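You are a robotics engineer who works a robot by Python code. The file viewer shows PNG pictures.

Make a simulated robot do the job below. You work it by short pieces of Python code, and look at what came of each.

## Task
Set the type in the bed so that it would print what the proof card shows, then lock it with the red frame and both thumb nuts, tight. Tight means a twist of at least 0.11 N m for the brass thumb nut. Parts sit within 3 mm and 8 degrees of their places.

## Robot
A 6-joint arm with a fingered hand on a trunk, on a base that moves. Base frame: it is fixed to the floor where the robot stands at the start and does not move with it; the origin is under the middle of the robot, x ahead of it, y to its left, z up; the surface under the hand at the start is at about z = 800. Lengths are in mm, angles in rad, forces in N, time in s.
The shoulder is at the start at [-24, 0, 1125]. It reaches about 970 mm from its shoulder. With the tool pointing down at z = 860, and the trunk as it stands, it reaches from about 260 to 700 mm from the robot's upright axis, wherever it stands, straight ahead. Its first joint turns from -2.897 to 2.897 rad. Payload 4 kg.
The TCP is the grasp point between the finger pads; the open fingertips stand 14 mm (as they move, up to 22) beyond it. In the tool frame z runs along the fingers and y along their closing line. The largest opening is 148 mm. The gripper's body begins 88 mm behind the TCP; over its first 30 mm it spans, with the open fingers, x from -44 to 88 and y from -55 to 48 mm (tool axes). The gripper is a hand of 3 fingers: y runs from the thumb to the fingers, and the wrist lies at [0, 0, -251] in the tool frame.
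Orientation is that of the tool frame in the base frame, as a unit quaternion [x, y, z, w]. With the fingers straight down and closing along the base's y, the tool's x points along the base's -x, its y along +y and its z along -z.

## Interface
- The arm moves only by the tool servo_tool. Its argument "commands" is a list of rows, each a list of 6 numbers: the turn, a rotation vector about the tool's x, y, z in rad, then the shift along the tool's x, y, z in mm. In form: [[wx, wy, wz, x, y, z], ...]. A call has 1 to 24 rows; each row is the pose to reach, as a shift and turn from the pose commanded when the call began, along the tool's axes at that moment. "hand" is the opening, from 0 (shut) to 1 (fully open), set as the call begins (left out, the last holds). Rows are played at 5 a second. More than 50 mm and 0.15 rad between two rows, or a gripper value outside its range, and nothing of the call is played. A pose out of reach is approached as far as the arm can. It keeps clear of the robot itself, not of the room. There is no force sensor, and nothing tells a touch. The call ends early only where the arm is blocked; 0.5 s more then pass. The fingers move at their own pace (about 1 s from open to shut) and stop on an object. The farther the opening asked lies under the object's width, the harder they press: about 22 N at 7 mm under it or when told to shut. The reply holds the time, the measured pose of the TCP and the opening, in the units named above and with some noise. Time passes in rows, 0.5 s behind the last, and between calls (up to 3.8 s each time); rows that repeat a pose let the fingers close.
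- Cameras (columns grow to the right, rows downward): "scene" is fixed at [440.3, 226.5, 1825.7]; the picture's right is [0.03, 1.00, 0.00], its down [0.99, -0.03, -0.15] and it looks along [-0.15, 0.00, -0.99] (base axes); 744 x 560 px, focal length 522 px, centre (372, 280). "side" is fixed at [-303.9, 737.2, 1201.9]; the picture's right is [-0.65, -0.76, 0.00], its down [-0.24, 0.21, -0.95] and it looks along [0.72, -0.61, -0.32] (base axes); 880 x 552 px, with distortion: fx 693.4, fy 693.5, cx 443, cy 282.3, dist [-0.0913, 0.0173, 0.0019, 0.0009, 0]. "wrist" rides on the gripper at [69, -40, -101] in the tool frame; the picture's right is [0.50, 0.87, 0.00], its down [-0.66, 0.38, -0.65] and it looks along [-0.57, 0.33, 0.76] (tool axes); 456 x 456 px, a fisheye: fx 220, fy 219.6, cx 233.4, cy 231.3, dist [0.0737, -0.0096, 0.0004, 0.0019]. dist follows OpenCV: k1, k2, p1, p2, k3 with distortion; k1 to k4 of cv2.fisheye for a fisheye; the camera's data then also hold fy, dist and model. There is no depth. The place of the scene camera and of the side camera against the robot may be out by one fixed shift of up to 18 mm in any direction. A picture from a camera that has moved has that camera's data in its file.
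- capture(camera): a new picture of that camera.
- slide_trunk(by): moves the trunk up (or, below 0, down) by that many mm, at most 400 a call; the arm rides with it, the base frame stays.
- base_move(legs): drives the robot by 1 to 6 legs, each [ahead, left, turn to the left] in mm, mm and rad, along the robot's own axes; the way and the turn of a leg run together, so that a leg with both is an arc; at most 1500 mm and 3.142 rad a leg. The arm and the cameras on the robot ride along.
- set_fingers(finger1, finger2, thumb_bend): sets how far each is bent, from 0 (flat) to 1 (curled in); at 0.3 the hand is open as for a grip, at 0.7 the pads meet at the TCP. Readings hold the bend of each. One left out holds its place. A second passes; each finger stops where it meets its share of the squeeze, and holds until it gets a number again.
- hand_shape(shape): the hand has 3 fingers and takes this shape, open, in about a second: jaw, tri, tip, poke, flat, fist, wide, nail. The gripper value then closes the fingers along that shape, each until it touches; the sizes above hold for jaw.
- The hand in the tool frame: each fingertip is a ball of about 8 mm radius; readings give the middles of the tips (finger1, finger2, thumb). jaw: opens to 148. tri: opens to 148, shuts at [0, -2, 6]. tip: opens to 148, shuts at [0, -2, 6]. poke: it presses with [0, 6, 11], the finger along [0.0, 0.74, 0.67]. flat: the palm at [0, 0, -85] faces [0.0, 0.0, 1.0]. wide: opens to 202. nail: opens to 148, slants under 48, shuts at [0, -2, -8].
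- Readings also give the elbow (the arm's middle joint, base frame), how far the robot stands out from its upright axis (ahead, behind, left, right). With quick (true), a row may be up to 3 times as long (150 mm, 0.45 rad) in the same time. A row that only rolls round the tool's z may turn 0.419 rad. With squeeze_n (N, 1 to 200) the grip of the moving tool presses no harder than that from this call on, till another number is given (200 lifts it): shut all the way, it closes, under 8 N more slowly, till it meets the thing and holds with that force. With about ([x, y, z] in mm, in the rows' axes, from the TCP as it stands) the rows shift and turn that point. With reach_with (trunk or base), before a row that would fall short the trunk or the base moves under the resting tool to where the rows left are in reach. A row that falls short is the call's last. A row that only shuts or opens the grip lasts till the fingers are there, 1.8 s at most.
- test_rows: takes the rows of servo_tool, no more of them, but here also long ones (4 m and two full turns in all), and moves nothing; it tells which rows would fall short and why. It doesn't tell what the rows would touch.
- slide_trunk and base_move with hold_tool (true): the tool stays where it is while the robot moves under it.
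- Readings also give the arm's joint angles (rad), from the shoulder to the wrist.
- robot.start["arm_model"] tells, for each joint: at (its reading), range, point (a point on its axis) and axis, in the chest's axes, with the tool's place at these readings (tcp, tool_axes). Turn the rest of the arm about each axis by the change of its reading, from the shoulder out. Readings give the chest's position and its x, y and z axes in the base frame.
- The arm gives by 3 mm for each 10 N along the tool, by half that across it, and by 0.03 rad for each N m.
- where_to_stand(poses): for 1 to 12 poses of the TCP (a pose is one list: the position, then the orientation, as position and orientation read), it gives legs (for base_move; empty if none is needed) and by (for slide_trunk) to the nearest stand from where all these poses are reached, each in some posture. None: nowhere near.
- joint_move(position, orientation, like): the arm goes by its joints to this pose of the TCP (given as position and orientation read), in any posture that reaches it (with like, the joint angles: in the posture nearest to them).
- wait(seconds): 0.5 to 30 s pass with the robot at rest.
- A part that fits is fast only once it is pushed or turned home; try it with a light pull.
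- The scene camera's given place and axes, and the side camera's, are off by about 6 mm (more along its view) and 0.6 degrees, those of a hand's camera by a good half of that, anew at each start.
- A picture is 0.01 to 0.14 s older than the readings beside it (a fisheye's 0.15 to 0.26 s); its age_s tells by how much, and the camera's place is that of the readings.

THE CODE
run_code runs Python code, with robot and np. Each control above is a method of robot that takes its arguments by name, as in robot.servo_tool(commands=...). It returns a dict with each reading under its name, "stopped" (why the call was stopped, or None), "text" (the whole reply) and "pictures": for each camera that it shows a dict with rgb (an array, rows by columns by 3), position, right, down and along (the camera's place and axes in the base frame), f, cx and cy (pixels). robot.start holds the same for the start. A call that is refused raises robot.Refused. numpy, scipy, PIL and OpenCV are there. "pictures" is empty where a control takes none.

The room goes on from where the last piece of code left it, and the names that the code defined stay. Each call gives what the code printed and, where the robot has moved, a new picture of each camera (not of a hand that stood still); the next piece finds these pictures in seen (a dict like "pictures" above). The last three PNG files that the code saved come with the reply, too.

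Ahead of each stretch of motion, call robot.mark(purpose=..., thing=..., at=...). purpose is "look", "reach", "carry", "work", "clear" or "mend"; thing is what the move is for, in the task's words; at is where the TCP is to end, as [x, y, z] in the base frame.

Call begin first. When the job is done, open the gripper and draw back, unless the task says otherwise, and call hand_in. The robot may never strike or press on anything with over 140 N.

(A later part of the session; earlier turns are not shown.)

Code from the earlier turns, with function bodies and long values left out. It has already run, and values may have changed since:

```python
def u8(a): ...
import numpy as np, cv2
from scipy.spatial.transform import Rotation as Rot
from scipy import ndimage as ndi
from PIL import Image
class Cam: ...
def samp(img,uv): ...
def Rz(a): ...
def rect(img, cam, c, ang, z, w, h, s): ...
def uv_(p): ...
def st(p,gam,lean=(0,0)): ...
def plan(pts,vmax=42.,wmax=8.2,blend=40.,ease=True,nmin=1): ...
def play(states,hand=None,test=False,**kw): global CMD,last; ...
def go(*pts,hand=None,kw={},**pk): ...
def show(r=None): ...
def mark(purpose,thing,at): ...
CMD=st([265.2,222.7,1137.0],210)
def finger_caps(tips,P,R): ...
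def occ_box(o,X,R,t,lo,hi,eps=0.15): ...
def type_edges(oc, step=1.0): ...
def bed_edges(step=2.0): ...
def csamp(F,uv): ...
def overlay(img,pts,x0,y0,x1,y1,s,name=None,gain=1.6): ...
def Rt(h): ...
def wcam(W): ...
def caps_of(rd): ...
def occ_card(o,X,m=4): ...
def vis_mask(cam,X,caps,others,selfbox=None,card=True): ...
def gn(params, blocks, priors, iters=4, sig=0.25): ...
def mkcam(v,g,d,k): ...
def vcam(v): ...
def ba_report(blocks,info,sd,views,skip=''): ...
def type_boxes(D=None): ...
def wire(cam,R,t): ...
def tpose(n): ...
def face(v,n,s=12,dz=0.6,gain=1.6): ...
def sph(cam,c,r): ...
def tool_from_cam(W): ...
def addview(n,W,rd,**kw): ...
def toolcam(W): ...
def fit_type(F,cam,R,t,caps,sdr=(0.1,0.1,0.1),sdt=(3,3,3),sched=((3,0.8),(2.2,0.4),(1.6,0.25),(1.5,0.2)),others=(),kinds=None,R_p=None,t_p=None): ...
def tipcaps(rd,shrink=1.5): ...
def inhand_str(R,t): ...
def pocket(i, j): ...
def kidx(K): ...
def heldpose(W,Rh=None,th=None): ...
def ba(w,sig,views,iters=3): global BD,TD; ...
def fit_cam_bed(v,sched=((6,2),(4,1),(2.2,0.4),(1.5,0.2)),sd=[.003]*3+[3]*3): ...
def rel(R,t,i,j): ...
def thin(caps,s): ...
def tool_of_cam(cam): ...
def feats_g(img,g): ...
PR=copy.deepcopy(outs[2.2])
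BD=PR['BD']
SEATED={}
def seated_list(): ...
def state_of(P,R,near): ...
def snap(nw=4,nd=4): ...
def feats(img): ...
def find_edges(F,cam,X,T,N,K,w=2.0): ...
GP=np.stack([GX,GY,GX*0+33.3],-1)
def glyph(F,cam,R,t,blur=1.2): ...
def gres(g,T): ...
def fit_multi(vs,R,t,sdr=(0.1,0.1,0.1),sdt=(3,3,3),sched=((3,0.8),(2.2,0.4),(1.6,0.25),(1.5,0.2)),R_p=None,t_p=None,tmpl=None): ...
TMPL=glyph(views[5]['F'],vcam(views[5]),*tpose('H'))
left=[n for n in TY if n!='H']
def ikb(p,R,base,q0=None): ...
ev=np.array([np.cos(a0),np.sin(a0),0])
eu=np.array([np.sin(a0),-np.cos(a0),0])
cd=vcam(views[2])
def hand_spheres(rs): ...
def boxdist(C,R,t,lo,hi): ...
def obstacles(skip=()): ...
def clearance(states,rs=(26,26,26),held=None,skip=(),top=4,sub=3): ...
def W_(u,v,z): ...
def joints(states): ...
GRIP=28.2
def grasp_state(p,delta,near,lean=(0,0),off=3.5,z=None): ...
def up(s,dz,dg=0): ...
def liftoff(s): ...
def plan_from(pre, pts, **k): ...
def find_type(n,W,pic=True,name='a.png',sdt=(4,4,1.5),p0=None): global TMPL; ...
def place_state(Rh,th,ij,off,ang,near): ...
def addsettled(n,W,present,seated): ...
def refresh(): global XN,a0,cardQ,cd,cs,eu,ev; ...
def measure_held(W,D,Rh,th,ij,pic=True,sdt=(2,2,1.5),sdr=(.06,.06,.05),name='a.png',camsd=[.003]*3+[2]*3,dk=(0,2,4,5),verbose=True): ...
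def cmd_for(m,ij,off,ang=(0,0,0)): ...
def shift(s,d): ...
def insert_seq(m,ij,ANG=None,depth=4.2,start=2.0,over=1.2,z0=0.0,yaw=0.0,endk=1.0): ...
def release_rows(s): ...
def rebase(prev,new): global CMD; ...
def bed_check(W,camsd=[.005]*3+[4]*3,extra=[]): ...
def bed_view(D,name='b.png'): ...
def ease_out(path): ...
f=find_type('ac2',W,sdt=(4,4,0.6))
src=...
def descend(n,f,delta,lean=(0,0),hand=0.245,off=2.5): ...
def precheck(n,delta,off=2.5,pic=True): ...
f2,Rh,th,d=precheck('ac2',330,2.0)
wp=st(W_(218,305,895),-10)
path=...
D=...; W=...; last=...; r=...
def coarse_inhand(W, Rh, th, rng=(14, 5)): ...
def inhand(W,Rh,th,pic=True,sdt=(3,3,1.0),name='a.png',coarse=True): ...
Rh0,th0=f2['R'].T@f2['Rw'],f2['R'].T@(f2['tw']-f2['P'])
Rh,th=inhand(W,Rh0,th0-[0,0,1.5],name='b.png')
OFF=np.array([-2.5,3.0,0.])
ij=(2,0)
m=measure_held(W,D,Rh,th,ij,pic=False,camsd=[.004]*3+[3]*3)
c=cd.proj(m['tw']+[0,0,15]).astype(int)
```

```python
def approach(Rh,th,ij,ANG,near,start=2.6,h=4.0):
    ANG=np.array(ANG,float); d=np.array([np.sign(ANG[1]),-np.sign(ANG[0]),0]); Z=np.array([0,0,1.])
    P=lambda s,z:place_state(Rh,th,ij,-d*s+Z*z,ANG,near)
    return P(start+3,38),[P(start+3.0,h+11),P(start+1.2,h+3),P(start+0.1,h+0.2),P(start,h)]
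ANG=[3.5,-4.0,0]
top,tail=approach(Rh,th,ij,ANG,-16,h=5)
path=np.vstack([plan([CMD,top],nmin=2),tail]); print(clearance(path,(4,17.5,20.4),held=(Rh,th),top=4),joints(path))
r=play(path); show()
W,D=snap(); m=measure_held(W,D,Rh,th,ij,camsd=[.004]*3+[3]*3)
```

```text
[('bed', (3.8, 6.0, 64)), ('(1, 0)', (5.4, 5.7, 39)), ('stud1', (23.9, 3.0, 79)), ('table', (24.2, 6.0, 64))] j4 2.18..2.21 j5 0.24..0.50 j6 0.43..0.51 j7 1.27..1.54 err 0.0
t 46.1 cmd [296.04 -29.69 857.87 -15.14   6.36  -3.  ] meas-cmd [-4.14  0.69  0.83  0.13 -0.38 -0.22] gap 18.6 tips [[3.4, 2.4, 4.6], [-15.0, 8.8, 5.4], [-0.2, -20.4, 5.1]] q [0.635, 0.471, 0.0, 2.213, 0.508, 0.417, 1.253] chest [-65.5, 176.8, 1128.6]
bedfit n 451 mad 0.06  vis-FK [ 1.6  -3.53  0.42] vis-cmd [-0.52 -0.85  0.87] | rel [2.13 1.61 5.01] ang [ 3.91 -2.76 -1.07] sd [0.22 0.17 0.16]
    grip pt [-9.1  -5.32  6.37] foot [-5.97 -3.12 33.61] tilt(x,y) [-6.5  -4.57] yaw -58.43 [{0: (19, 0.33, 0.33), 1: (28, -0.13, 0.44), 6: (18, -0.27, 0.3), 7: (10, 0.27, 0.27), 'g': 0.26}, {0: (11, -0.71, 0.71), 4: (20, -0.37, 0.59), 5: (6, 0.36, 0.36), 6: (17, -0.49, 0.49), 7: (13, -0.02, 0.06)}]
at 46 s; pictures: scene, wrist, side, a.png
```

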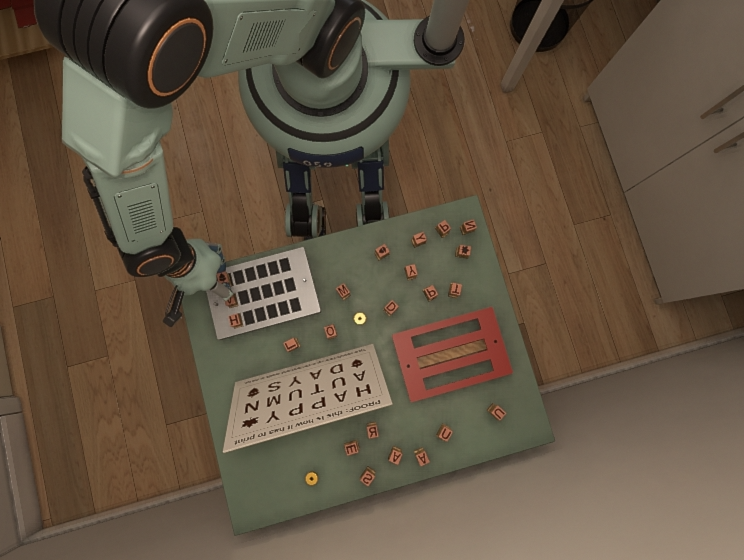

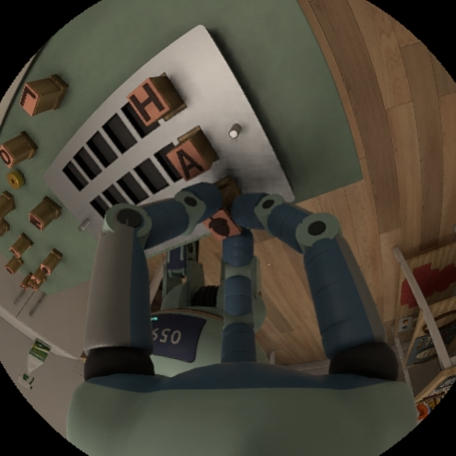

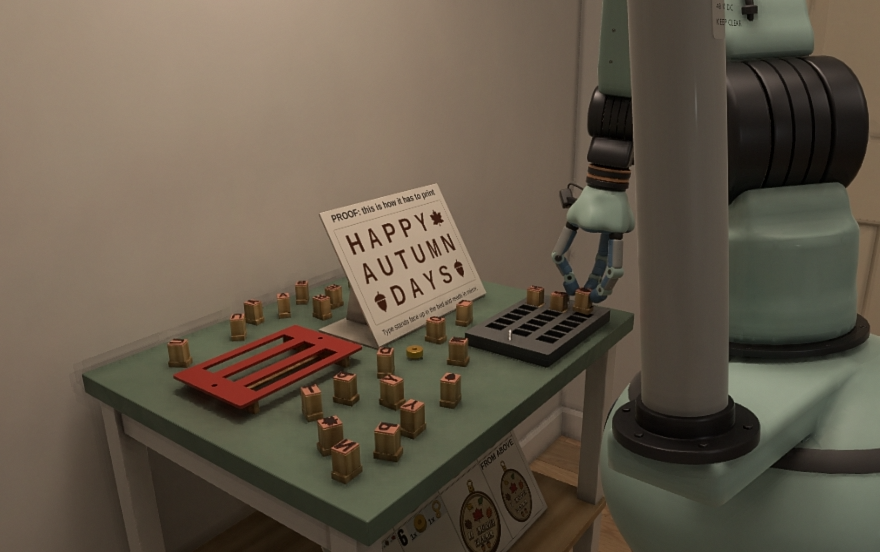

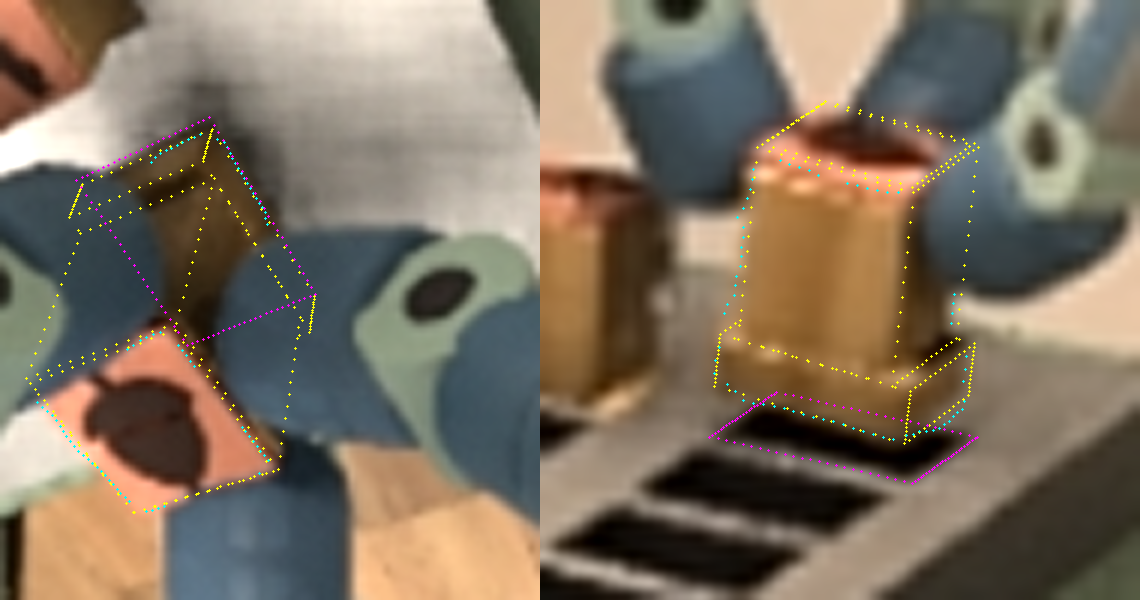

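```python
seq=insert_seq(m,ij,yaw=-0.2,start=1.9,over=1.3); print(clearance(seq,(4,17.5,20.4),top=2),joints(seq))
r=play(seq); show()
W,D=snap(); m2=measure_held(W,D,m['Rh'],m['th'],ij,camsd=[.004]*3+[3]*3)
```

```text
[('(1, 0)', (0.2, 6.0, 41)), ('bed', (13.4, 6.0, 19))] j4 2.20..2.21 j5 0.50..0.52 j6 0.41..0.42 j7 1.23..1.25 err 0.0
t 48.0 cmd [294.11 -27.99 848.66 -14.27   6.37  -2.89] meas-cmd [-5.91 -0.21  1.74 -0.12 -0.01 -0.32] gap 19.2 tips [[3.4, 2.4, 4.6], [-15.0, 8.8, 5.4], [-0.3, -19.4, 4.9]] q [0.637, 0.492, 0.0, 2.215, 0.539, 0.403, 1.204] chest [-65.8, 176.7, 1128.6]
bedfit n 440 mad 0.06  vis-FK [ 1.93 -2.43 -0.33] vis-cmd [-0.32 -0.91  1.33] | rel [-2.55  0.34 -3.92] ang [6.09 1.29 0.07] sd [0.78 0.36 0.48]
    grip pt [-10.14  -4.84   6.66] foot [-8.08 -4.37 34.07] tilt(x,y) [-4.29 -0.99] yaw -58.86 [{0: (17, 0.56, 0.56), 1: (28, 0.32, 0.34), 'g': 0.22}, {0: (3, 0.8, 0.8), 4: (22, -0.14, 0.14), 5: (2, 0.97, 0.97)}]
at 48 s; pictures: scene, wrist, side, a.png
```

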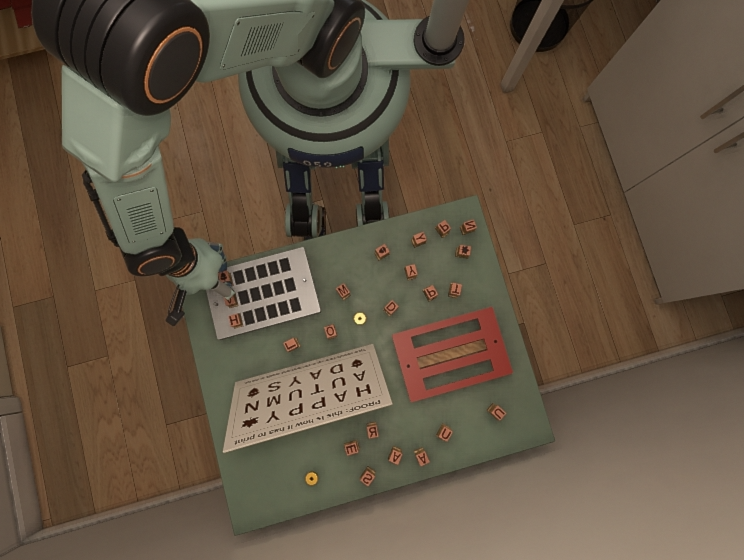

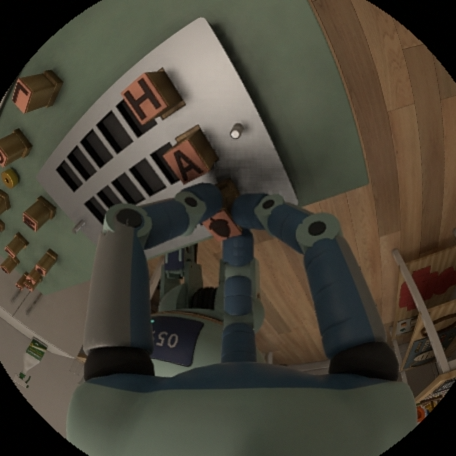

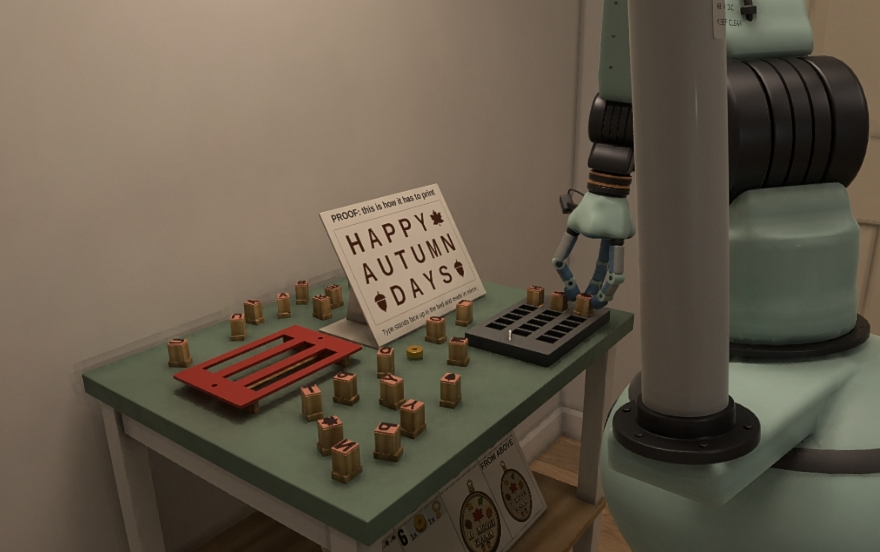

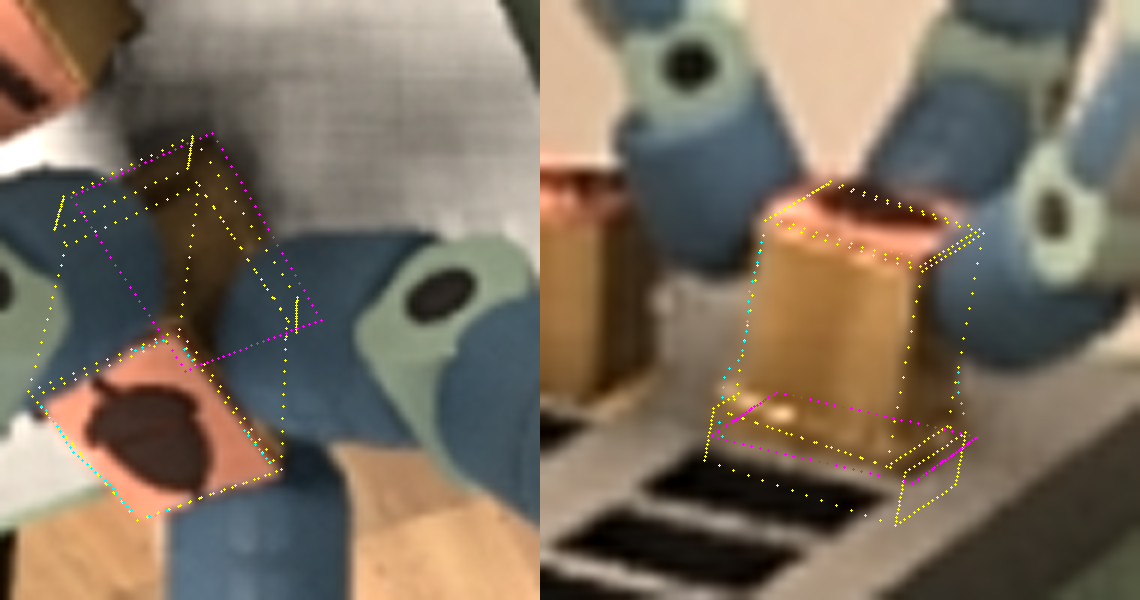

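```python
CMD[:3]+=OFF+[-0.4,-0.9,0]; OFF=np.zeros(3); SEATED[ij]='ac'
def travel(n,delta,near,via=(),lean=(0,0),thing=None,run=True,hz=30,off=2.5,release=True):
    gs=grasp_state(PR['t_'+n],delta,near,lean,off=off); hov=up(gs,hz); a=up(CMD,44); a[4:]=0; b=up(hov,22)
    pre=release_rows(CMD) if release else [up(CMD,9)]
    path=ease_out(plan_from(pre,[a]+list(via)+[b,hov],blend=50))
    print(n,len(path),clearance(path[2:],(21.5,)*3,top=4),joints(path),'| grasp',clearance([hov,gs],skip=[n,'table'],top=2))
    if run:
        mark('reach',thing or 'type '+n[0],gs); play(path,hand=0.18); show()
        W,D=snap(4,3); f=find_type(n,W,sdt=(4,4,0.6)); bed_view(D); return f
f=travel('D',30,-16)
```

```text
D 15 [('(2, 0)', (15.7, 0.0, 19)), ('D', (18.0, 12.0, 0)), ('(1, 0)', (18.8, 0.0, 38)), ('frame', (37.7, 12.0, 38))] j4 2.16..2.32 j5 -0.10..0.52 j6 0.39..0.44 j7 1.22..2.77 err 0.0 | grasp [('frame', (13.7, 1.0, 41)), ('Y1', (21.0, 1.0, 24))]
t 51.6 cmd [352.25 296.94 864.72 -16.28   0.     0.  ] meas-cmd [-0.55  0.36  1.08  0.12  0.21 -0.09] gap 26.6 tips [[18.2, 9.2, 5.7], [-18.1, 10.5, 6.5], [-0.5, -21.3, 6.3]] q [-0.3, 0.447, 0.0, 2.168, -0.091, 0.4, 2.758] chest [-65.6, 176.9, 1128.6]
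D found [350.93 296.1  799.66] -44.69 vs map [ 0.48  0.89 -0.86] 1.59 {0: (24, -0.05, 0.23), 1: (31, 0.18, 0.24), 2: (52, 0.1, 0.3), 4: (59, 0.1, 0.1), 5: (10, -0.07, 0.18)} | vis tool-cmd [-0.55  0.68  0.93]
at 52 s; pictures: scene, wrist, side, a.png, b.png
```

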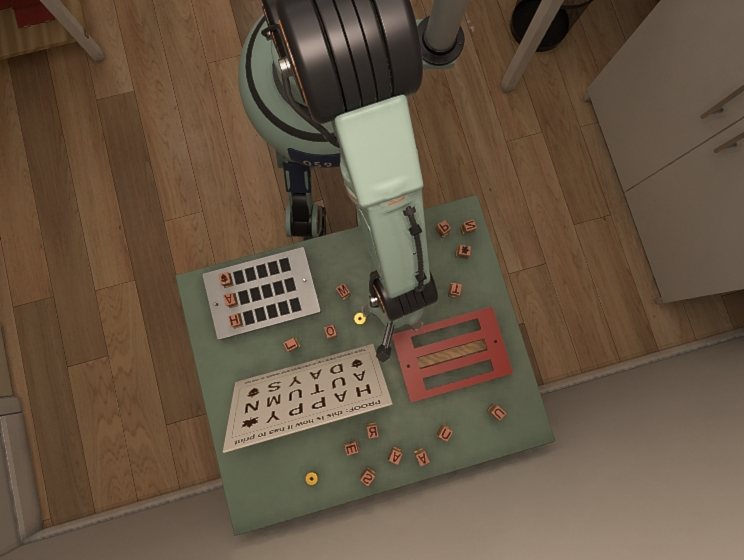

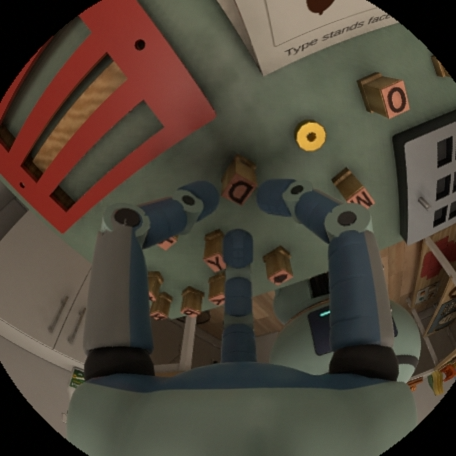

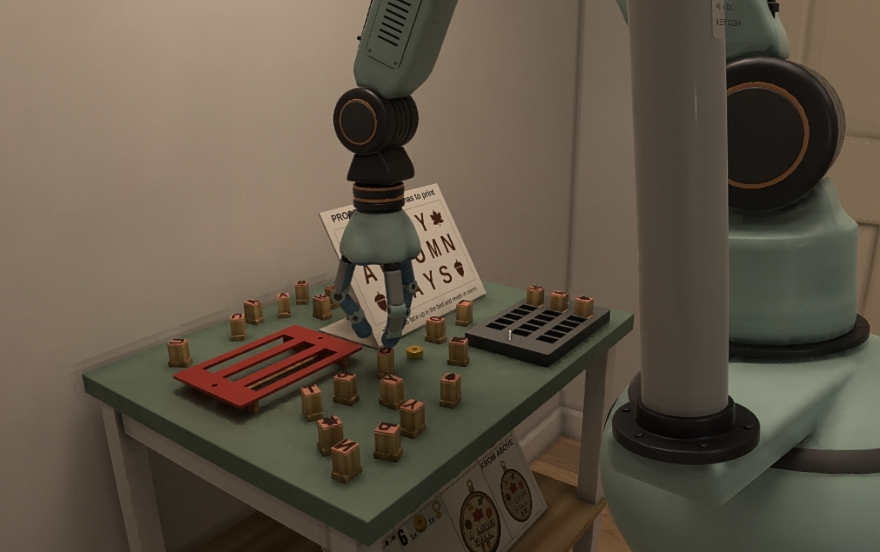

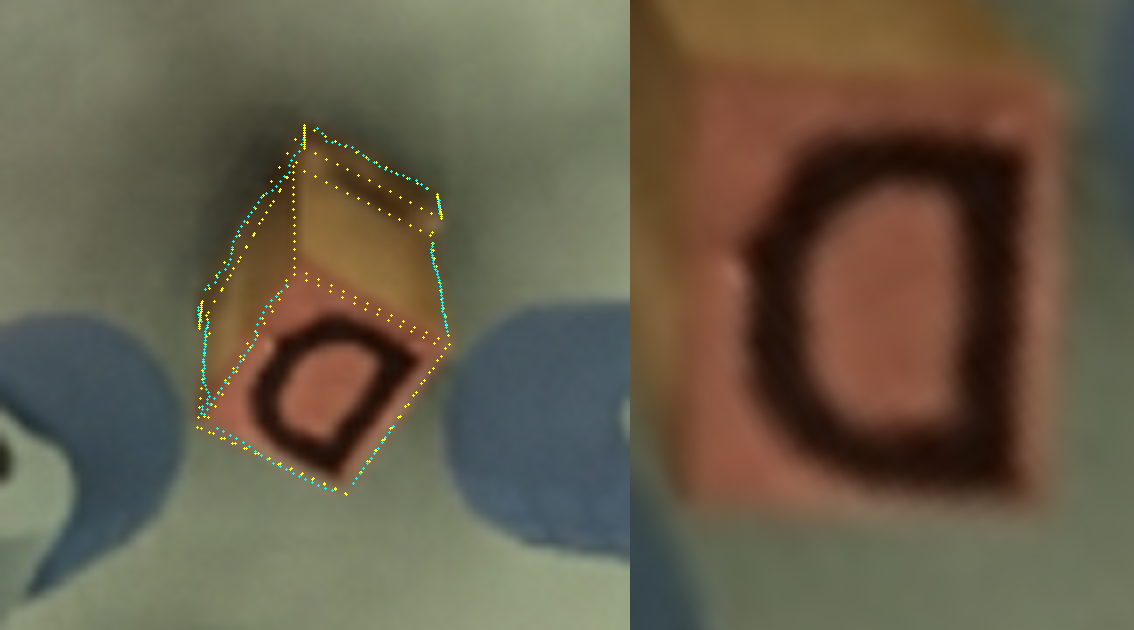

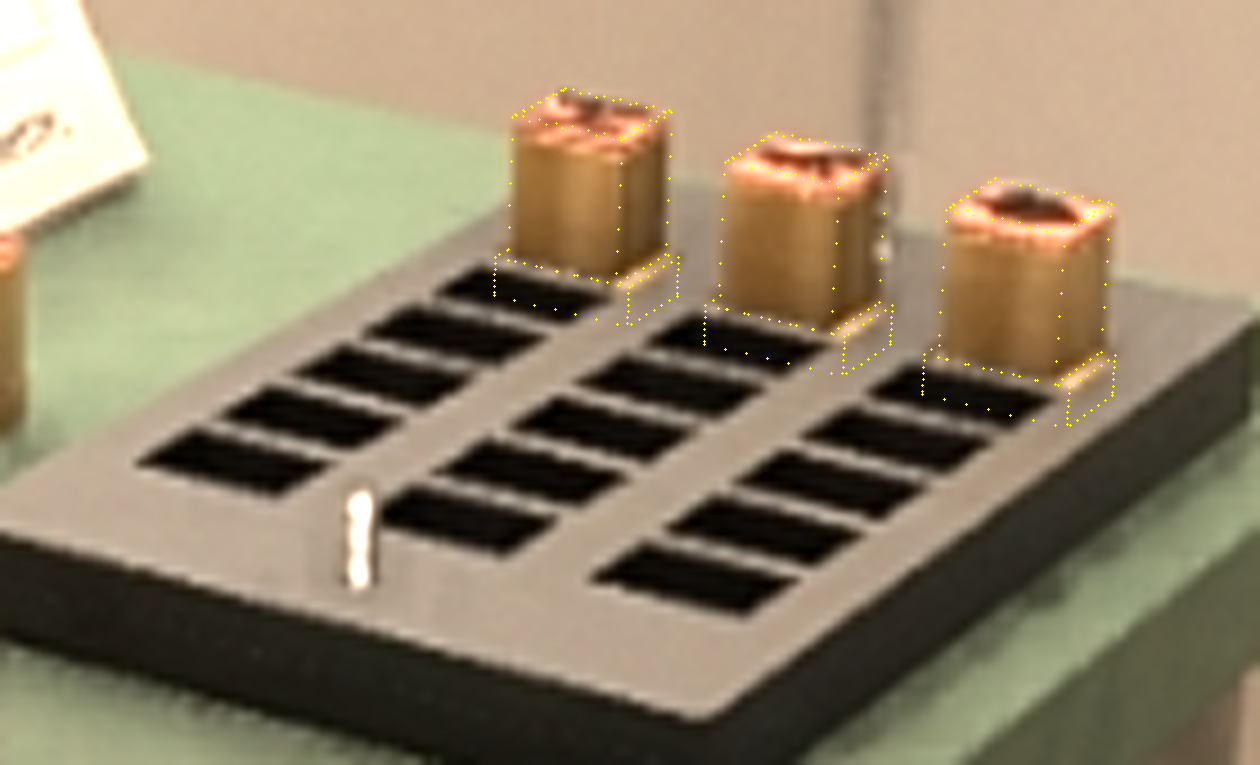

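```python
import inspect
def find_type(n,W,pic=True,name='a.png',sdt=(4,4,1.5),sdy=0.006):
    global TMPL
    cam=mkcam(dict(c0=Cam(W),g='w'),PR['Gw'],np.zeros(6),PR['Kw']); P,R=tool_of_cam(cam); F=feats(W['rgb'])
    caps=thin(finger_caps(W['rd']['fingertips'],P,R)[:6],1.5); R0_,t0=tpose(n); t0=t0-[0,0,0.7]
    others=[tpose(k) for k in left if k!=n and np.linalg.norm(PR['t_'+k][:2]-t0[:2])<120]
    gx,gy=np.meshgrid(np.linspace(-8,8,9),np.linspace(-9.5,9.5,11)); Q=np.c_[gx.ravel(),gy.ravel(),np.full(gx.size,33.)]@R0_.T
    ch=F[0][...,1]/(F[0][...,0]+25); dx,dy=np.meshgrid(np.arange(-8,8.1,0.5),np.arange(-8,8.1,0.5)); Dm=np.c_[dx.ravel(),dy.ravel(),np.zeros(dx.size)]
    sc=np.minimum(samp(ch,cam.proj(Q[None]+t0+Dm[:,None])),0.3).mean(1); good=sc>sc.max()-0.004; t1=t0+Dm[good].mean(0)
    Rw,tw,o,s=fit_multi([dict(F=F,cam=cam,caps=caps,g='w',others=others)],R0_,t1,sdr=(.002,.002,sdy),sdt=sdt,R_p=R0_,t_p=t0)
    TMPL=glyph(F,cam,Rw,tw); h=np.degrees(np.arctan2(Rw[1,1],Rw[0,1])); h=(h-PR['t_'+n][2]+180)%360-180+PR['t_'+n][2]
    print(n,'found vs map',tw-t0,round(h-PR['t_'+n][2],2),o[0]['rep'],'| vis tool-cmd',P-CMD[:3])
    if pic:
        c=cam.proj(tw+[0,0,18]).astype(int); i1=overlay(W['rgb'],[(wire(cam,Rw,tw),(255,255,0)),(o[0]['e'],(0,255,255))],c[0]-45,c[1]-45,c[0]+45,c[1]+45,5,gain=2)
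        i2=u8(1.8*rect(W['rgb'],cam,tw,np.radians(h-90),tw[2]+33.3,24,30,15)); Image.fromarray(np.hstack([i1,i2])).save(name)
    return dict(p=np.array([tw[0],tw[1],h]),z=tw[2],P=P,R=R,Rw=Rw,tw=tw,W=W)
def pick(n,f,delta,lean=(0,0),off=2.5,hand=0.245,liftv=(0,0,0)):
    global Rh,th,f2
    descend(n,f,delta,lean,hand,off); f2,Rh,th,d=precheck(n,delta,off)
    if np.abs(d[:2]).max()>1.8 or abs(d[2])>1.5 or abs(d[3])>3: print('OFF TARGET, not closing'); return False
    return close_lift(n,delta,liftv)
def close_lift(n,delta,liftv=(0,0,0)):
    global Rh,th
    side=1 if delta in(30,150,270) else -1; c=th+Rh@[0,0,GRIP]; o=side*(c@Rh[:,0]); rt=np.clip(16.5-o-1.5,10,15); hv=2*(rt-8)/148
    lv=np.r_[liftv,0,0,0]; s=CMD.copy()
    mark('carry',THING,up(s,40))
    r=play([s,s,up(s,7),up(s,26)+lv*0.4,up(s,38)+lv*0.9,up(s,40)+lv,up(s,40)+lv][:6]+[up(s,40.1)+lv],hand=hv,squeeze_n=7); show(); left.remove(n); print('offset',round(o,1),'hand',round(hv,3))
    W,_=snap(4,0); Rh,th=inhand(W,Rh,th-[0,0,1.0],name='b.png'); return True
THING='type D'
f=find_type('D',f['W'] if 'W' in f else snap(4,0)[0],sdt=(4,4,0.6),pic=False)
ok=pick('D',f,30)
```

```text
D found vs map [ 0.14  0.9  -0.9 ] 0.17 {0: (26, -0.05, 0.21), 1: (31, 0.02, 0.23), 2: (52, -0.05, 0.4), 4: (59, 0.23, 0.23), 5: (10, 0.09, 0.35)} | vis tool-cmd [-0.55  0.68  0.93]
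descend clearance [('frame', (12.0, 4.0, 42)), ('table', (18.5, 4.0, 0)), ('nut1', (20.5, 4.0, 3))]
D found vs map [ 0.42 -1.05  0.99] -0.15 {0: (43, -0.14, 0.16), 1: (43, -0.16, 0.22), 2: (52, 0.01, 0.11), 4: (33, -0.04, 0.19), 5: (5, -0.08, 0.08)} | vis tool-cmd [ 1.07 -0.47  2.38]
grip pt [-0.3   4.05  7.04] foot [-0.23  4.15 34.54] tilt(x,y) [-0.14 -0.19] yaw 0.15 | miss [-1.32 -0.81 -0.36 -0.15]
t 54.9 cmd [352.93 297.16 873.09 -16.16   0.     0.  ] meas-cmd [-0.33 -1.36  1.71  0.01  0.21 -0.09] gap 22.3 tips [[17.5, 7.1, 5.1], [-16.4, 6.6, 5.6], [0.4, -15.2, 3.8]] q [-0.298, 0.422, 0.0, 2.166, -0.084, 0.424, 2.749] chest [-65.6, 176.8, 1128.6]
offset 4.0 hand 0.04
coarse 0.95 (0, 0, array([-3.,  0.,  0.]))
in hand grip pt [0.62 0.75 4.86] foot [ 0.78  0.31 32.36] tilt(x,y) [-0.33  0.9 ] yaw -1.00 {0: (27, 0.09, 0.13), 1: (41, -0.43, 0.48), 2: (43, -0.09, 0.15), 'g': 0.2} [0.26, 0.26, 0.26]
at 55 s; pictures: scene, wrist, side, a.png, b.png
```

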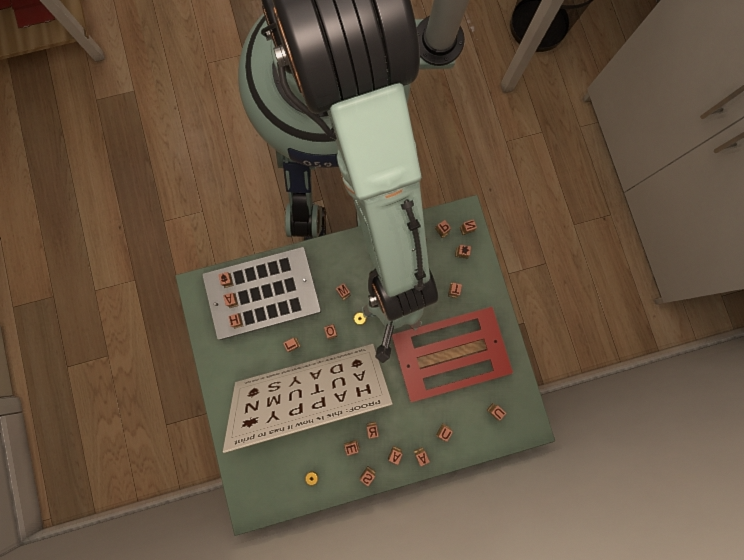

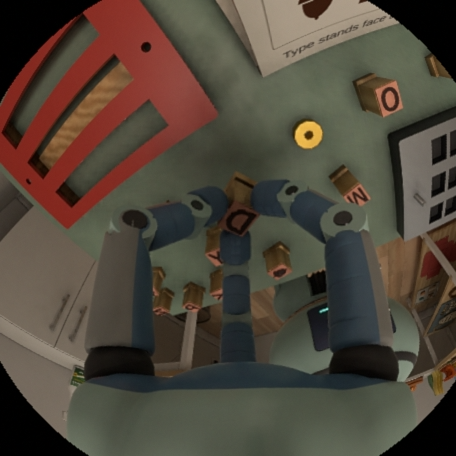

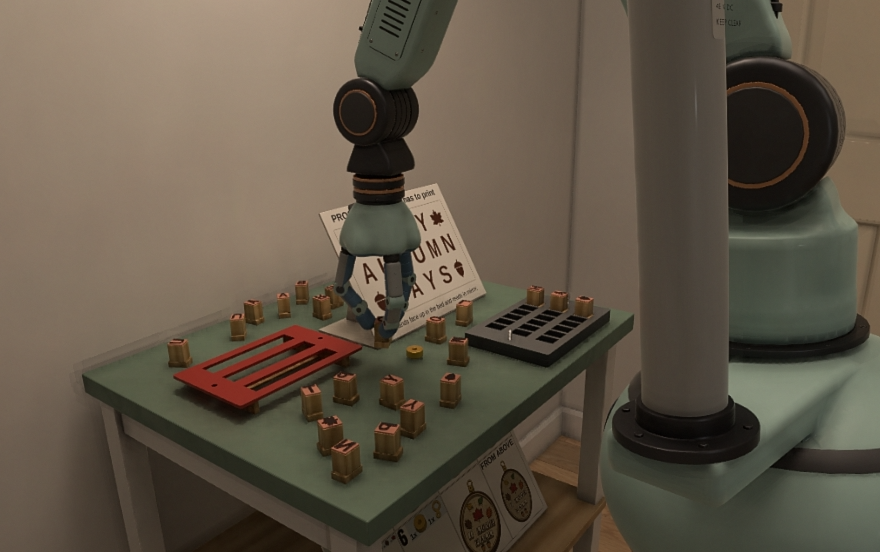

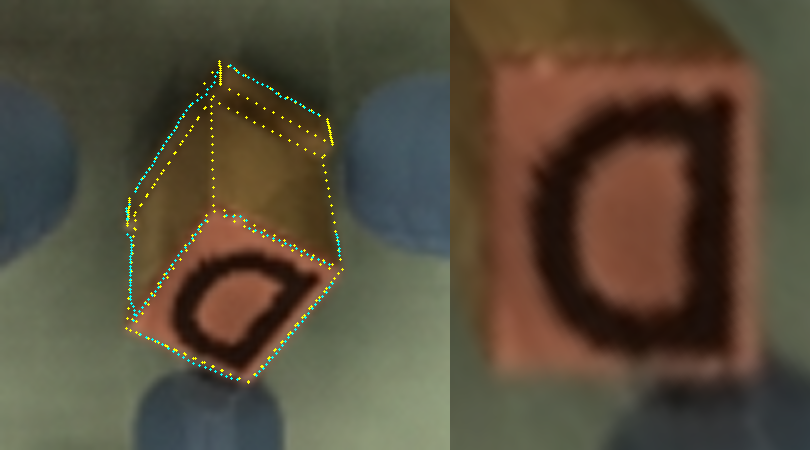

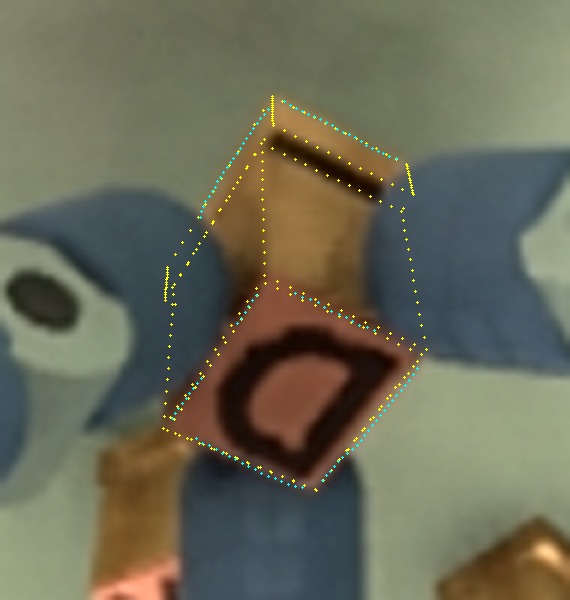

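```python
ij=(2,1)
for ANG in ([3,-4,0],[-3,-4,0],[-2,-4,0]):
    s=place_state(Rh,th,ij,[0,0,-4.2],ANG,44); s2=place_state(Rh,th,ij,[2,-2*np.sign(-ANG[0]),0],ANG,44)
    print(ANG,'held',clearance([s],(18.5,18.5,15),top=2),'open',clearance([s],(21.3,)*3,top=2),'start',clearance([s2],(18.5,18.5,15),held=(Rh,th),skip=['bed'],top=2),joints([s]))
def carry(ij,ANG,near,via=(),h=4.5,run=True):
    global m,W,D
    top,tail=approach(Rh,th,ij,ANG,near,start=2.4,h=h); a=CMD.copy(); a[2]=max(a[2],893)
    pts=[CMD]+([a] if not len(via) else [])+list(via)+[up(top,2),tail[0]]
    P=plan(pts,blend=35); path=np.vstack([P[:-1],tail]) if np.linalg.norm((P[-2]-tail[0])[:3])<30 else np.vstack([P,tail[1:]])
    print(len(path),clearance(path,(18.5,18.5,15),held=(Rh,th),skip=['bed'],top=4),joints(path))
    if run:
        mark('carry',THING,up(tail[-1],-9)); play(path); show()
        W,D=snap(); m=measure_held(W,D,Rh,th,ij,camsd=[.004]*3+[3]*3)
carry(ij,[3,-4,0],44)
```

```text
[3, -4, 0] held [('(2, 0)', (-0.5, 0.0, 0)), ('(1, 0)', (1.0, 0.0, 4))] open [('(2, 0)', (-0.2, 0.0, 0)), ('(1, 0)', (-0.1, 0.0, 3))] start [('(2, 0)', (-0.7, 0.0, 0)), ('(1, 0)', (2.7, 0.0, 2))] j4 2.38..2.38 j5 0.18..0.18 j6 0.13..0.13 j7 0.71..0.71 err 0.0
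[-3, -4, 0] held [('(1, 0)', (-3.1, 0.0, 4)), ('(2, 0)', (0.7, 0.0, 19))] open [('(1, 0)', (-4.3, 0.0, 3)), ('(2, 0)', (1.4, 0.0, 19))] start [('(2, 0)', (-1.8, 0.0, 0)), ('(1, 0)', (0.9, 0.0, 3))] j4 2.31..2.31 j5 -0.19..-0.19 j6 0.27..0.27 j7 1.12..1.12 err 0.0
[-2, -4, 0] held [('(1, 0)', (-2.4, 0.0, 4)), ('(2, 0)', (0.7, 0.0, 0))] open [('(1, 0)', (-3.6, 0.0, 3)), ('(2, 0)', (1.6, 0.0, 0))] start [('(2, 0)', (-2.1, 0.0, 0)), ('(1, 0)', (1.6, 0.0, 3))] j4 2.32..2.32 j5 -0.16..-0.16 j6 0.24..0.24 j7 1.09..1.09 err 0.0
13 [('(2, 0)', (-0.7, 9.0, 73)), ('(1, 0)', (5.7, 12.0, 2)), ('table', (23.8, 12.0, 64)), ('stud-1', (25.3, 4.7, 64))] j4 2.17..2.38 j5 -0.10..0.15 j6 0.16..0.46 j7 0.74..2.73 err 0.0
t 57.8 cmd [285.22   6.71 857.58  43.03  -4.1   -3.77] meas-cmd [-1.52 -1.71  1.32 -0.15 -0.2  -0.07] gap 22.3 tips [[17.5, 7.1, 5.1], [-16.4, 6.6, 5.6], [0.4, -15.2, 3.8]] q [0.464, 0.394, 0.0, 2.375, 0.141, 0.161, 0.749] chest [-65.6, 176.8, 1128.6]
bedfit n 559 mad 0.10  vis-FK [-1.24  0.9  -0.2 ] vis-cmd [-0.97  0.52  0.57] | rel [1.72 1.47 5.81] ang [ 1.88 -4.18 -1.86] sd [0.12 0.14 0.21]
    grip pt [1.12 0.74 4.13] foot [ 0.69  0.33 31.62] tilt(x,y) [0.9  0.86] yaw 0.55 [{0: (26, 0.29, 0.29), 1: (26, 0.16, 0.27), 2: (1, -0.42, 0.42), 6: (4, -0.27, 0.27), 7: (37, 0.09, 0.17), 'g': 0.23}, {0: (7, -0.35, 0.35), 4: (6, 0.89, 0.89), 5: (6, -0.66, 0.66), 6: (17, 0.25, 0.36), 7: (14, 0.2, 0.2)}]
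at 58 s; pictures: scene, wrist, side, a.png
```

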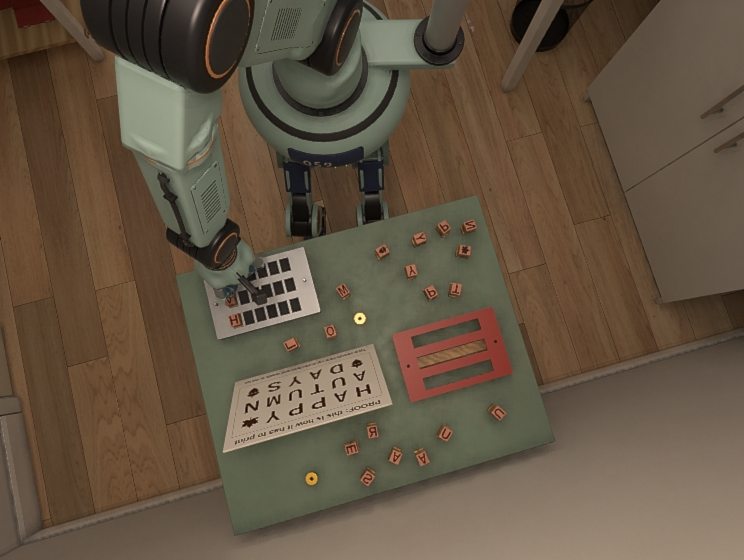

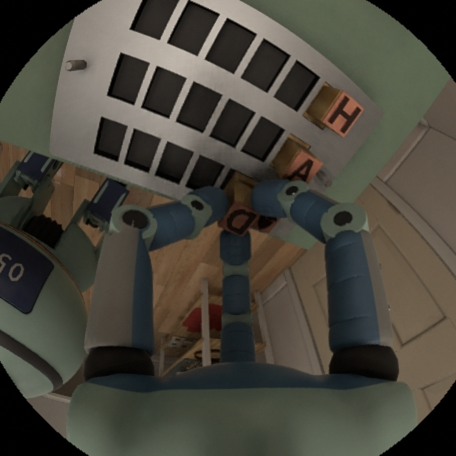

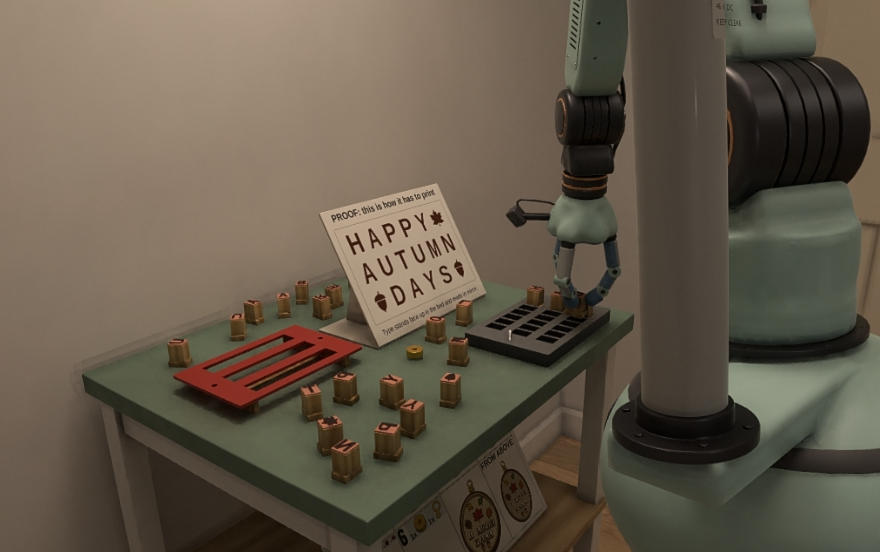

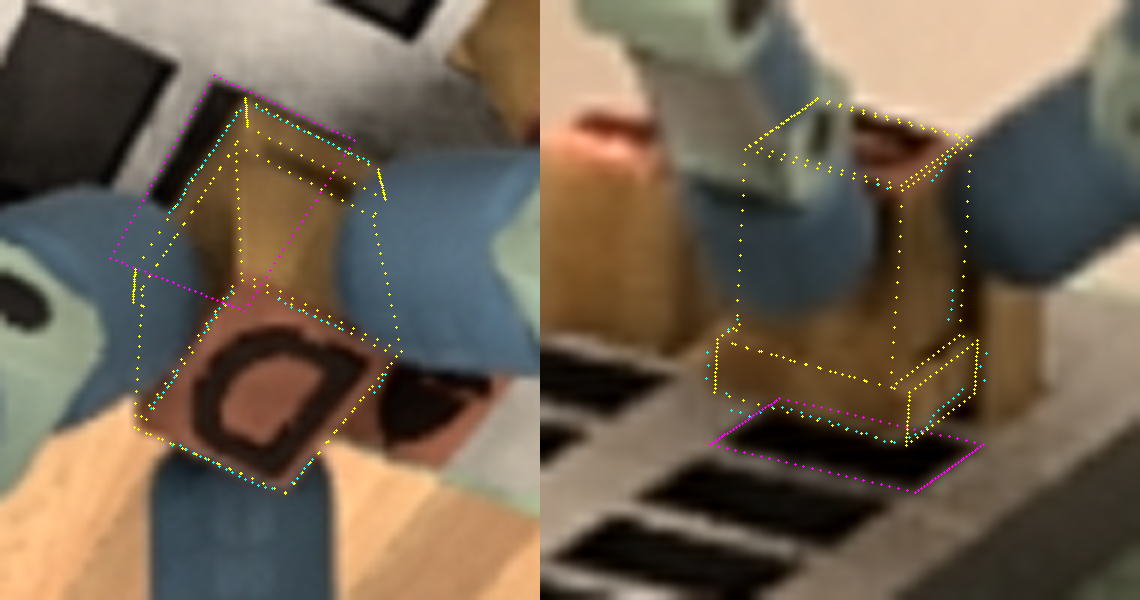

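```python
def measure_held(W,D,Rh,th,ij,pic=True,sdt=(1.5,1.5,0.8),sdr=(.03,.03,.02),name='a.png',camsd=[.004]*3+[3]*3,dk=(0,2,4,5),verbose=True,inserted=False):
    rd=W['rd']; P,R=tool_from_cam(W); c0=Cam(W)
    v=dict(n='tmp',c0=c0,g='w',F=feats(W['rgb']),caps=finger_caps(rd['fingertips'],P,R)[:6],seated=seated_list()+[(R@Rh,P+R@th)])
    d,inf=fit_cam_bed(v,sd=camsd); cw=mkcam(v,PR['Gw'],d,PR['Kw']); P2,R2=tool_of_cam(cw)
    caps=thin(finger_caps(rd['fingertips'],P2,R2)[:6],2.5); zb=PR['BED'][2]; B=Rt(PR['BED'][3]); pc=pocket(*ij)
    def rim(cam,mg,kk,behind):
        def f(X,K):
            q=(cam.onz(cam.proj(X),zb)-PR['BED'][:3])@B; out=(np.abs(q[:,0])>3*BD[2])|(np.abs(q[:,1])>1.5*BD[3])
            q[:,0]=q[:,0]%BD[2]-BD[2]/2; q[:,1]=(q[:,1]+BD[3]/2)%BD[3]-BD[3]/2
            dd=np.where(out,5,np.maximum(np.abs(q[:,0])-BD[0],np.abs(q[:,1])-BD[1])); K2=np.where(K!=2,K,np.where(dd<-mg[0],7,np.where(dd>mg[1],2,kk)))
            Xf=cam.t+(X-cam.t)*1.6; bad=np.zeros(len(X),bool)
            for Rs,ts in seated_list(): bad|=occ_box(cam.t,Xf,Rs,ts,[-9-behind,-10.5-behind,7],[9+behind,10.5+behind,33+behind],0)
            return np.where(bad&(K!=0),-1,K2)
        return f
    vs=[dict(F=v['F'],cam=cw,caps=caps,g='w',others=seated_list(),zmin=zb,mask=rim(cw,(0.7,1.5),6,1.0),kinds=[0,1,2])]
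    if D is not None: vs.append(dict(F=feats(D['rgb']),cam=cd,caps=thin(caps,-1.5),g='d',kinds=list(dk),others=seated_list(),zmin=zb+1,ws=0.8,mask=rim(cd,(4,99),-1,2.5)))
    Rp,tp_=R2@Rh,P2+R2@th
    if inserted: sdt=(2,2,2); sdr=(.06,.06,.04)
    Rw,tw,o,s=fit_multi(vs[:1],Rp,tp_,sdt=(2,2,0.5 if not inserted else 1.5),sdr=(.06,.06,.03),tmpl=TMPL,sched=((3.5,1.0),(3,0.6),(2.2,0.4)))
    Rw,tw,o,s=fit_multi(vs,Rw,tw,sdt=sdt,sdr=sdr,tmpl=TMPL,R_p=Rp,t_p=tp_,sched=((2.5,0.6),(2.0,0.4),(1.6,0.25),(1.5,0.2)))
    e,a=rel(Rw,tw,*ij)
    if verbose: print('bedfit n %d mad %.2f sd %s vis-cmd %s | rel %s ang %s sd %s'%(inf['n'],inf['mad'],inf['sd'][3:],P2-CMD[:3],e,a,s[3:])); print('   ',inhand_str(R2.T@Rw,R2.T@(tw-P2)),[x['rep'] for x in o])
    if pic:
        k=np.linspace(-1,1,25)[:,None]; pk=np.concatenate([np.c_[k*BD[0],k*0+s_*BD[1],k*0] for s_ in(1,-1)]+[np.c_[k*0+s_*BD[0],k*BD[1],k*0] for s_ in(1,-1)])@B.T+pc
        i1=overlay(W['rgb'],[(wire(cw,Rw,tw)[::2],(255,255,0)),(o[0]['e'],(0,255,255)),(cw.proj(pk),(255,0,255))],195,155,285,255,6,gain=2.2)
        if D is not None:
            c=cd.proj(pc+[0,0,17]).astype(int); i2=overlay(D['rgb'],[(wire(cd,Rw,tw)[::2],(255,255,0)),(o[1]['e'],(0,255,255)),(cd.proj(pk),(255,0,255))],c[0]-25,c[1]-25,c[0]+25,c[1]+25,12,gain=2.2); i1=np.hstack([i1,i2])
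        Image.fromarray(i1).save(name)
    return dict(Rw=Rw,tw=tw,P=P2,R=R2,Rh=R2.T@Rw,th=R2.T@(tw-P2),e=e,a=a,cw=cw,cmd=CMD.copy(),sd=s,o=o,bed=inf,d=d)
m=measure_held(W,None,Rh,th,ij,pic=False)
m=measure_held(W,D,Rh,th,ij)
print(state_of(m['P'],m['R'],44)-CMD)
```

```text
bedfit n 559 mad 0.10 sd [0.12 0.17 0.12] vis-cmd [-0.97  0.52  0.57] | rel [2.16 1.01 4.61] ang [ 2.41 -3.99 -1.14] sd [0.14 0.19 0.36]
    grip pt [0.34 1.18 5.34] foot [ 0.18  0.67 32.84] tilt(x,y) [0.34 1.07] yaw -0.14 [{0: (28, 0.07, 0.13), 1: (22, 0.06, 0.21), 2: (1, -0.39, 0.39), 6: (4, -0.24, 0.24), 7: (37, 0.04, 0.17), 'g': 0.22}]
bedfit n 559 mad 0.10 sd [0.12 0.17 0.12] vis-cmd [-0.97  0.52  0.57] | rel [1.87 1.34 5.46] ang [ 2.07 -4.18 -1.2 ] sd [0.12 0.16 0.24]
    grip pt [0.87 0.87 4.48] foot [ 0.54  0.46 31.98] tilt(x,y) [0.68 0.87] yaw -0.10 [{0: (26, 0.22, 0.22), 1: (22, 0.19, 0.31), 2: (1, -0.36, 0.36), 6: (4, -0.2, 0.2), 7: (37, 0.06, 0.2), 'g': 0.23}, {0: (7, -0.5, 0.5), 5: (3, -0.76, 0.76), 7: (12, 0.35, 0.35)}]
[-0.97  0.52  0.57 -0.24 -0.18 -0.08]
at 58 s; pictures: a.png
```

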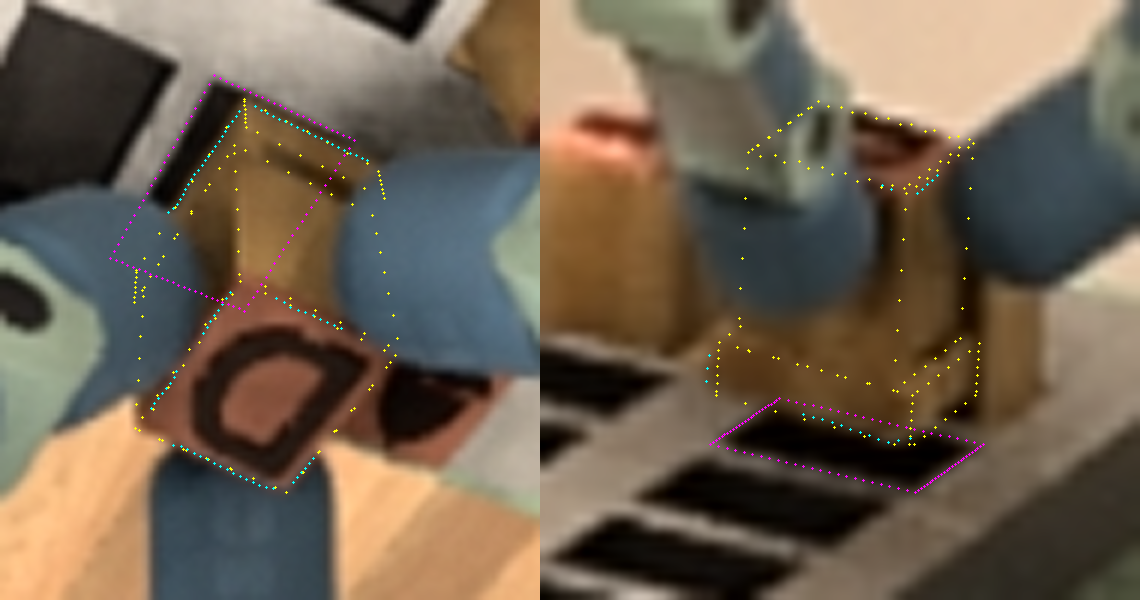

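```python
def insert(ij,depth=4.2,over=1.3,z0=-0.2,yawk=0.85,ANG=None):
    global m2,W,D
    A=np.r_[m['a'][:2],m['a'][2]*(1-yawk)] if ANG is None else np.array(ANG,float); d=np.array([np.sign(A[1]),-np.sign(A[0]),0]); Z=np.array([0,0,1.])
    s0=-d*np.r_[np.clip(-d[:2]*m['e'][:2],1.4,2.2),0]
    seq=[(s0+Z*(0.6+z0),A),(s0*0.85+Z*(-0.4+z0),A),(-d*0.2+Z*(-0.7+z0),A),(d*over+Z*(-1.1+z0),A),(d*over*0.5+Z*(-2.5+z0),A),(Z*(-depth+0.2),A),(Z*-depth,A)]
    seq=[cmd_for(m,ij,o,a) for o,a in seq]; print(joints(seq))
    mark('carry',THING,seq[-1]); play(seq); show()
    W,D=snap(); m2=measure_held(W,D,m['Rh'],m['th'],ij,inserted=True,name='c.png')
    lagz=(m2['P']-m2['cmd'][:3])[2]-(m['P']-m['cmd'][:3])[2]; print('depth',round(-m2['e'][2],1),'arm pushed up by',round(lagz,1)); return m2['e'][2]<-2.6
ok=insert(ij)
```

```text
j4 2.37..2.39 j5 0.17..0.19 j6 0.13..0.15 j7 0.69..0.70 err 0.0
t 59.5 cmd [283.44   8.19 847.92  44.05  -4.06  -3.81] meas-cmd [-0.94 -1.89  1.48 -0.37 -0.08 -0.15] gap 23.6 tips [[15.9, 8.1, 4.6], [-16.1, 8.1, 5.2], [0.3, -13.7, 4.2]] q [0.463, 0.419, 0.0, 2.382, 0.187, 0.129, 0.688] chest [-65.8, 176.7, 1128.6]
bedfit n 529 mad 0.10 sd [0.11 0.17 0.11] vis-cmd [-0.07  0.4   2.05] | rel [ 1.09  1.97 -1.88] ang [ 6.43 -2.92 -0.88] sd [0.5  0.4  0.35]
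    grip pt [-0.07  2.29  3.84] foot [ 1.61  1.28 31.27] tilt(x,y) [-3.49  2.11] yaw 0.82 [{0: (38, 0.02, 0.08), 1: (21, 0.17, 0.43), 'g': 0.21}, {0: (7, -0.46, 0.46), 4: (3, -0.07, 0.07), 5: (2, -0.75, 0.75)}]
depth 1.9 arm pushed up by 1.5
at 60 s; pictures: scene, wrist, side, c.png
```

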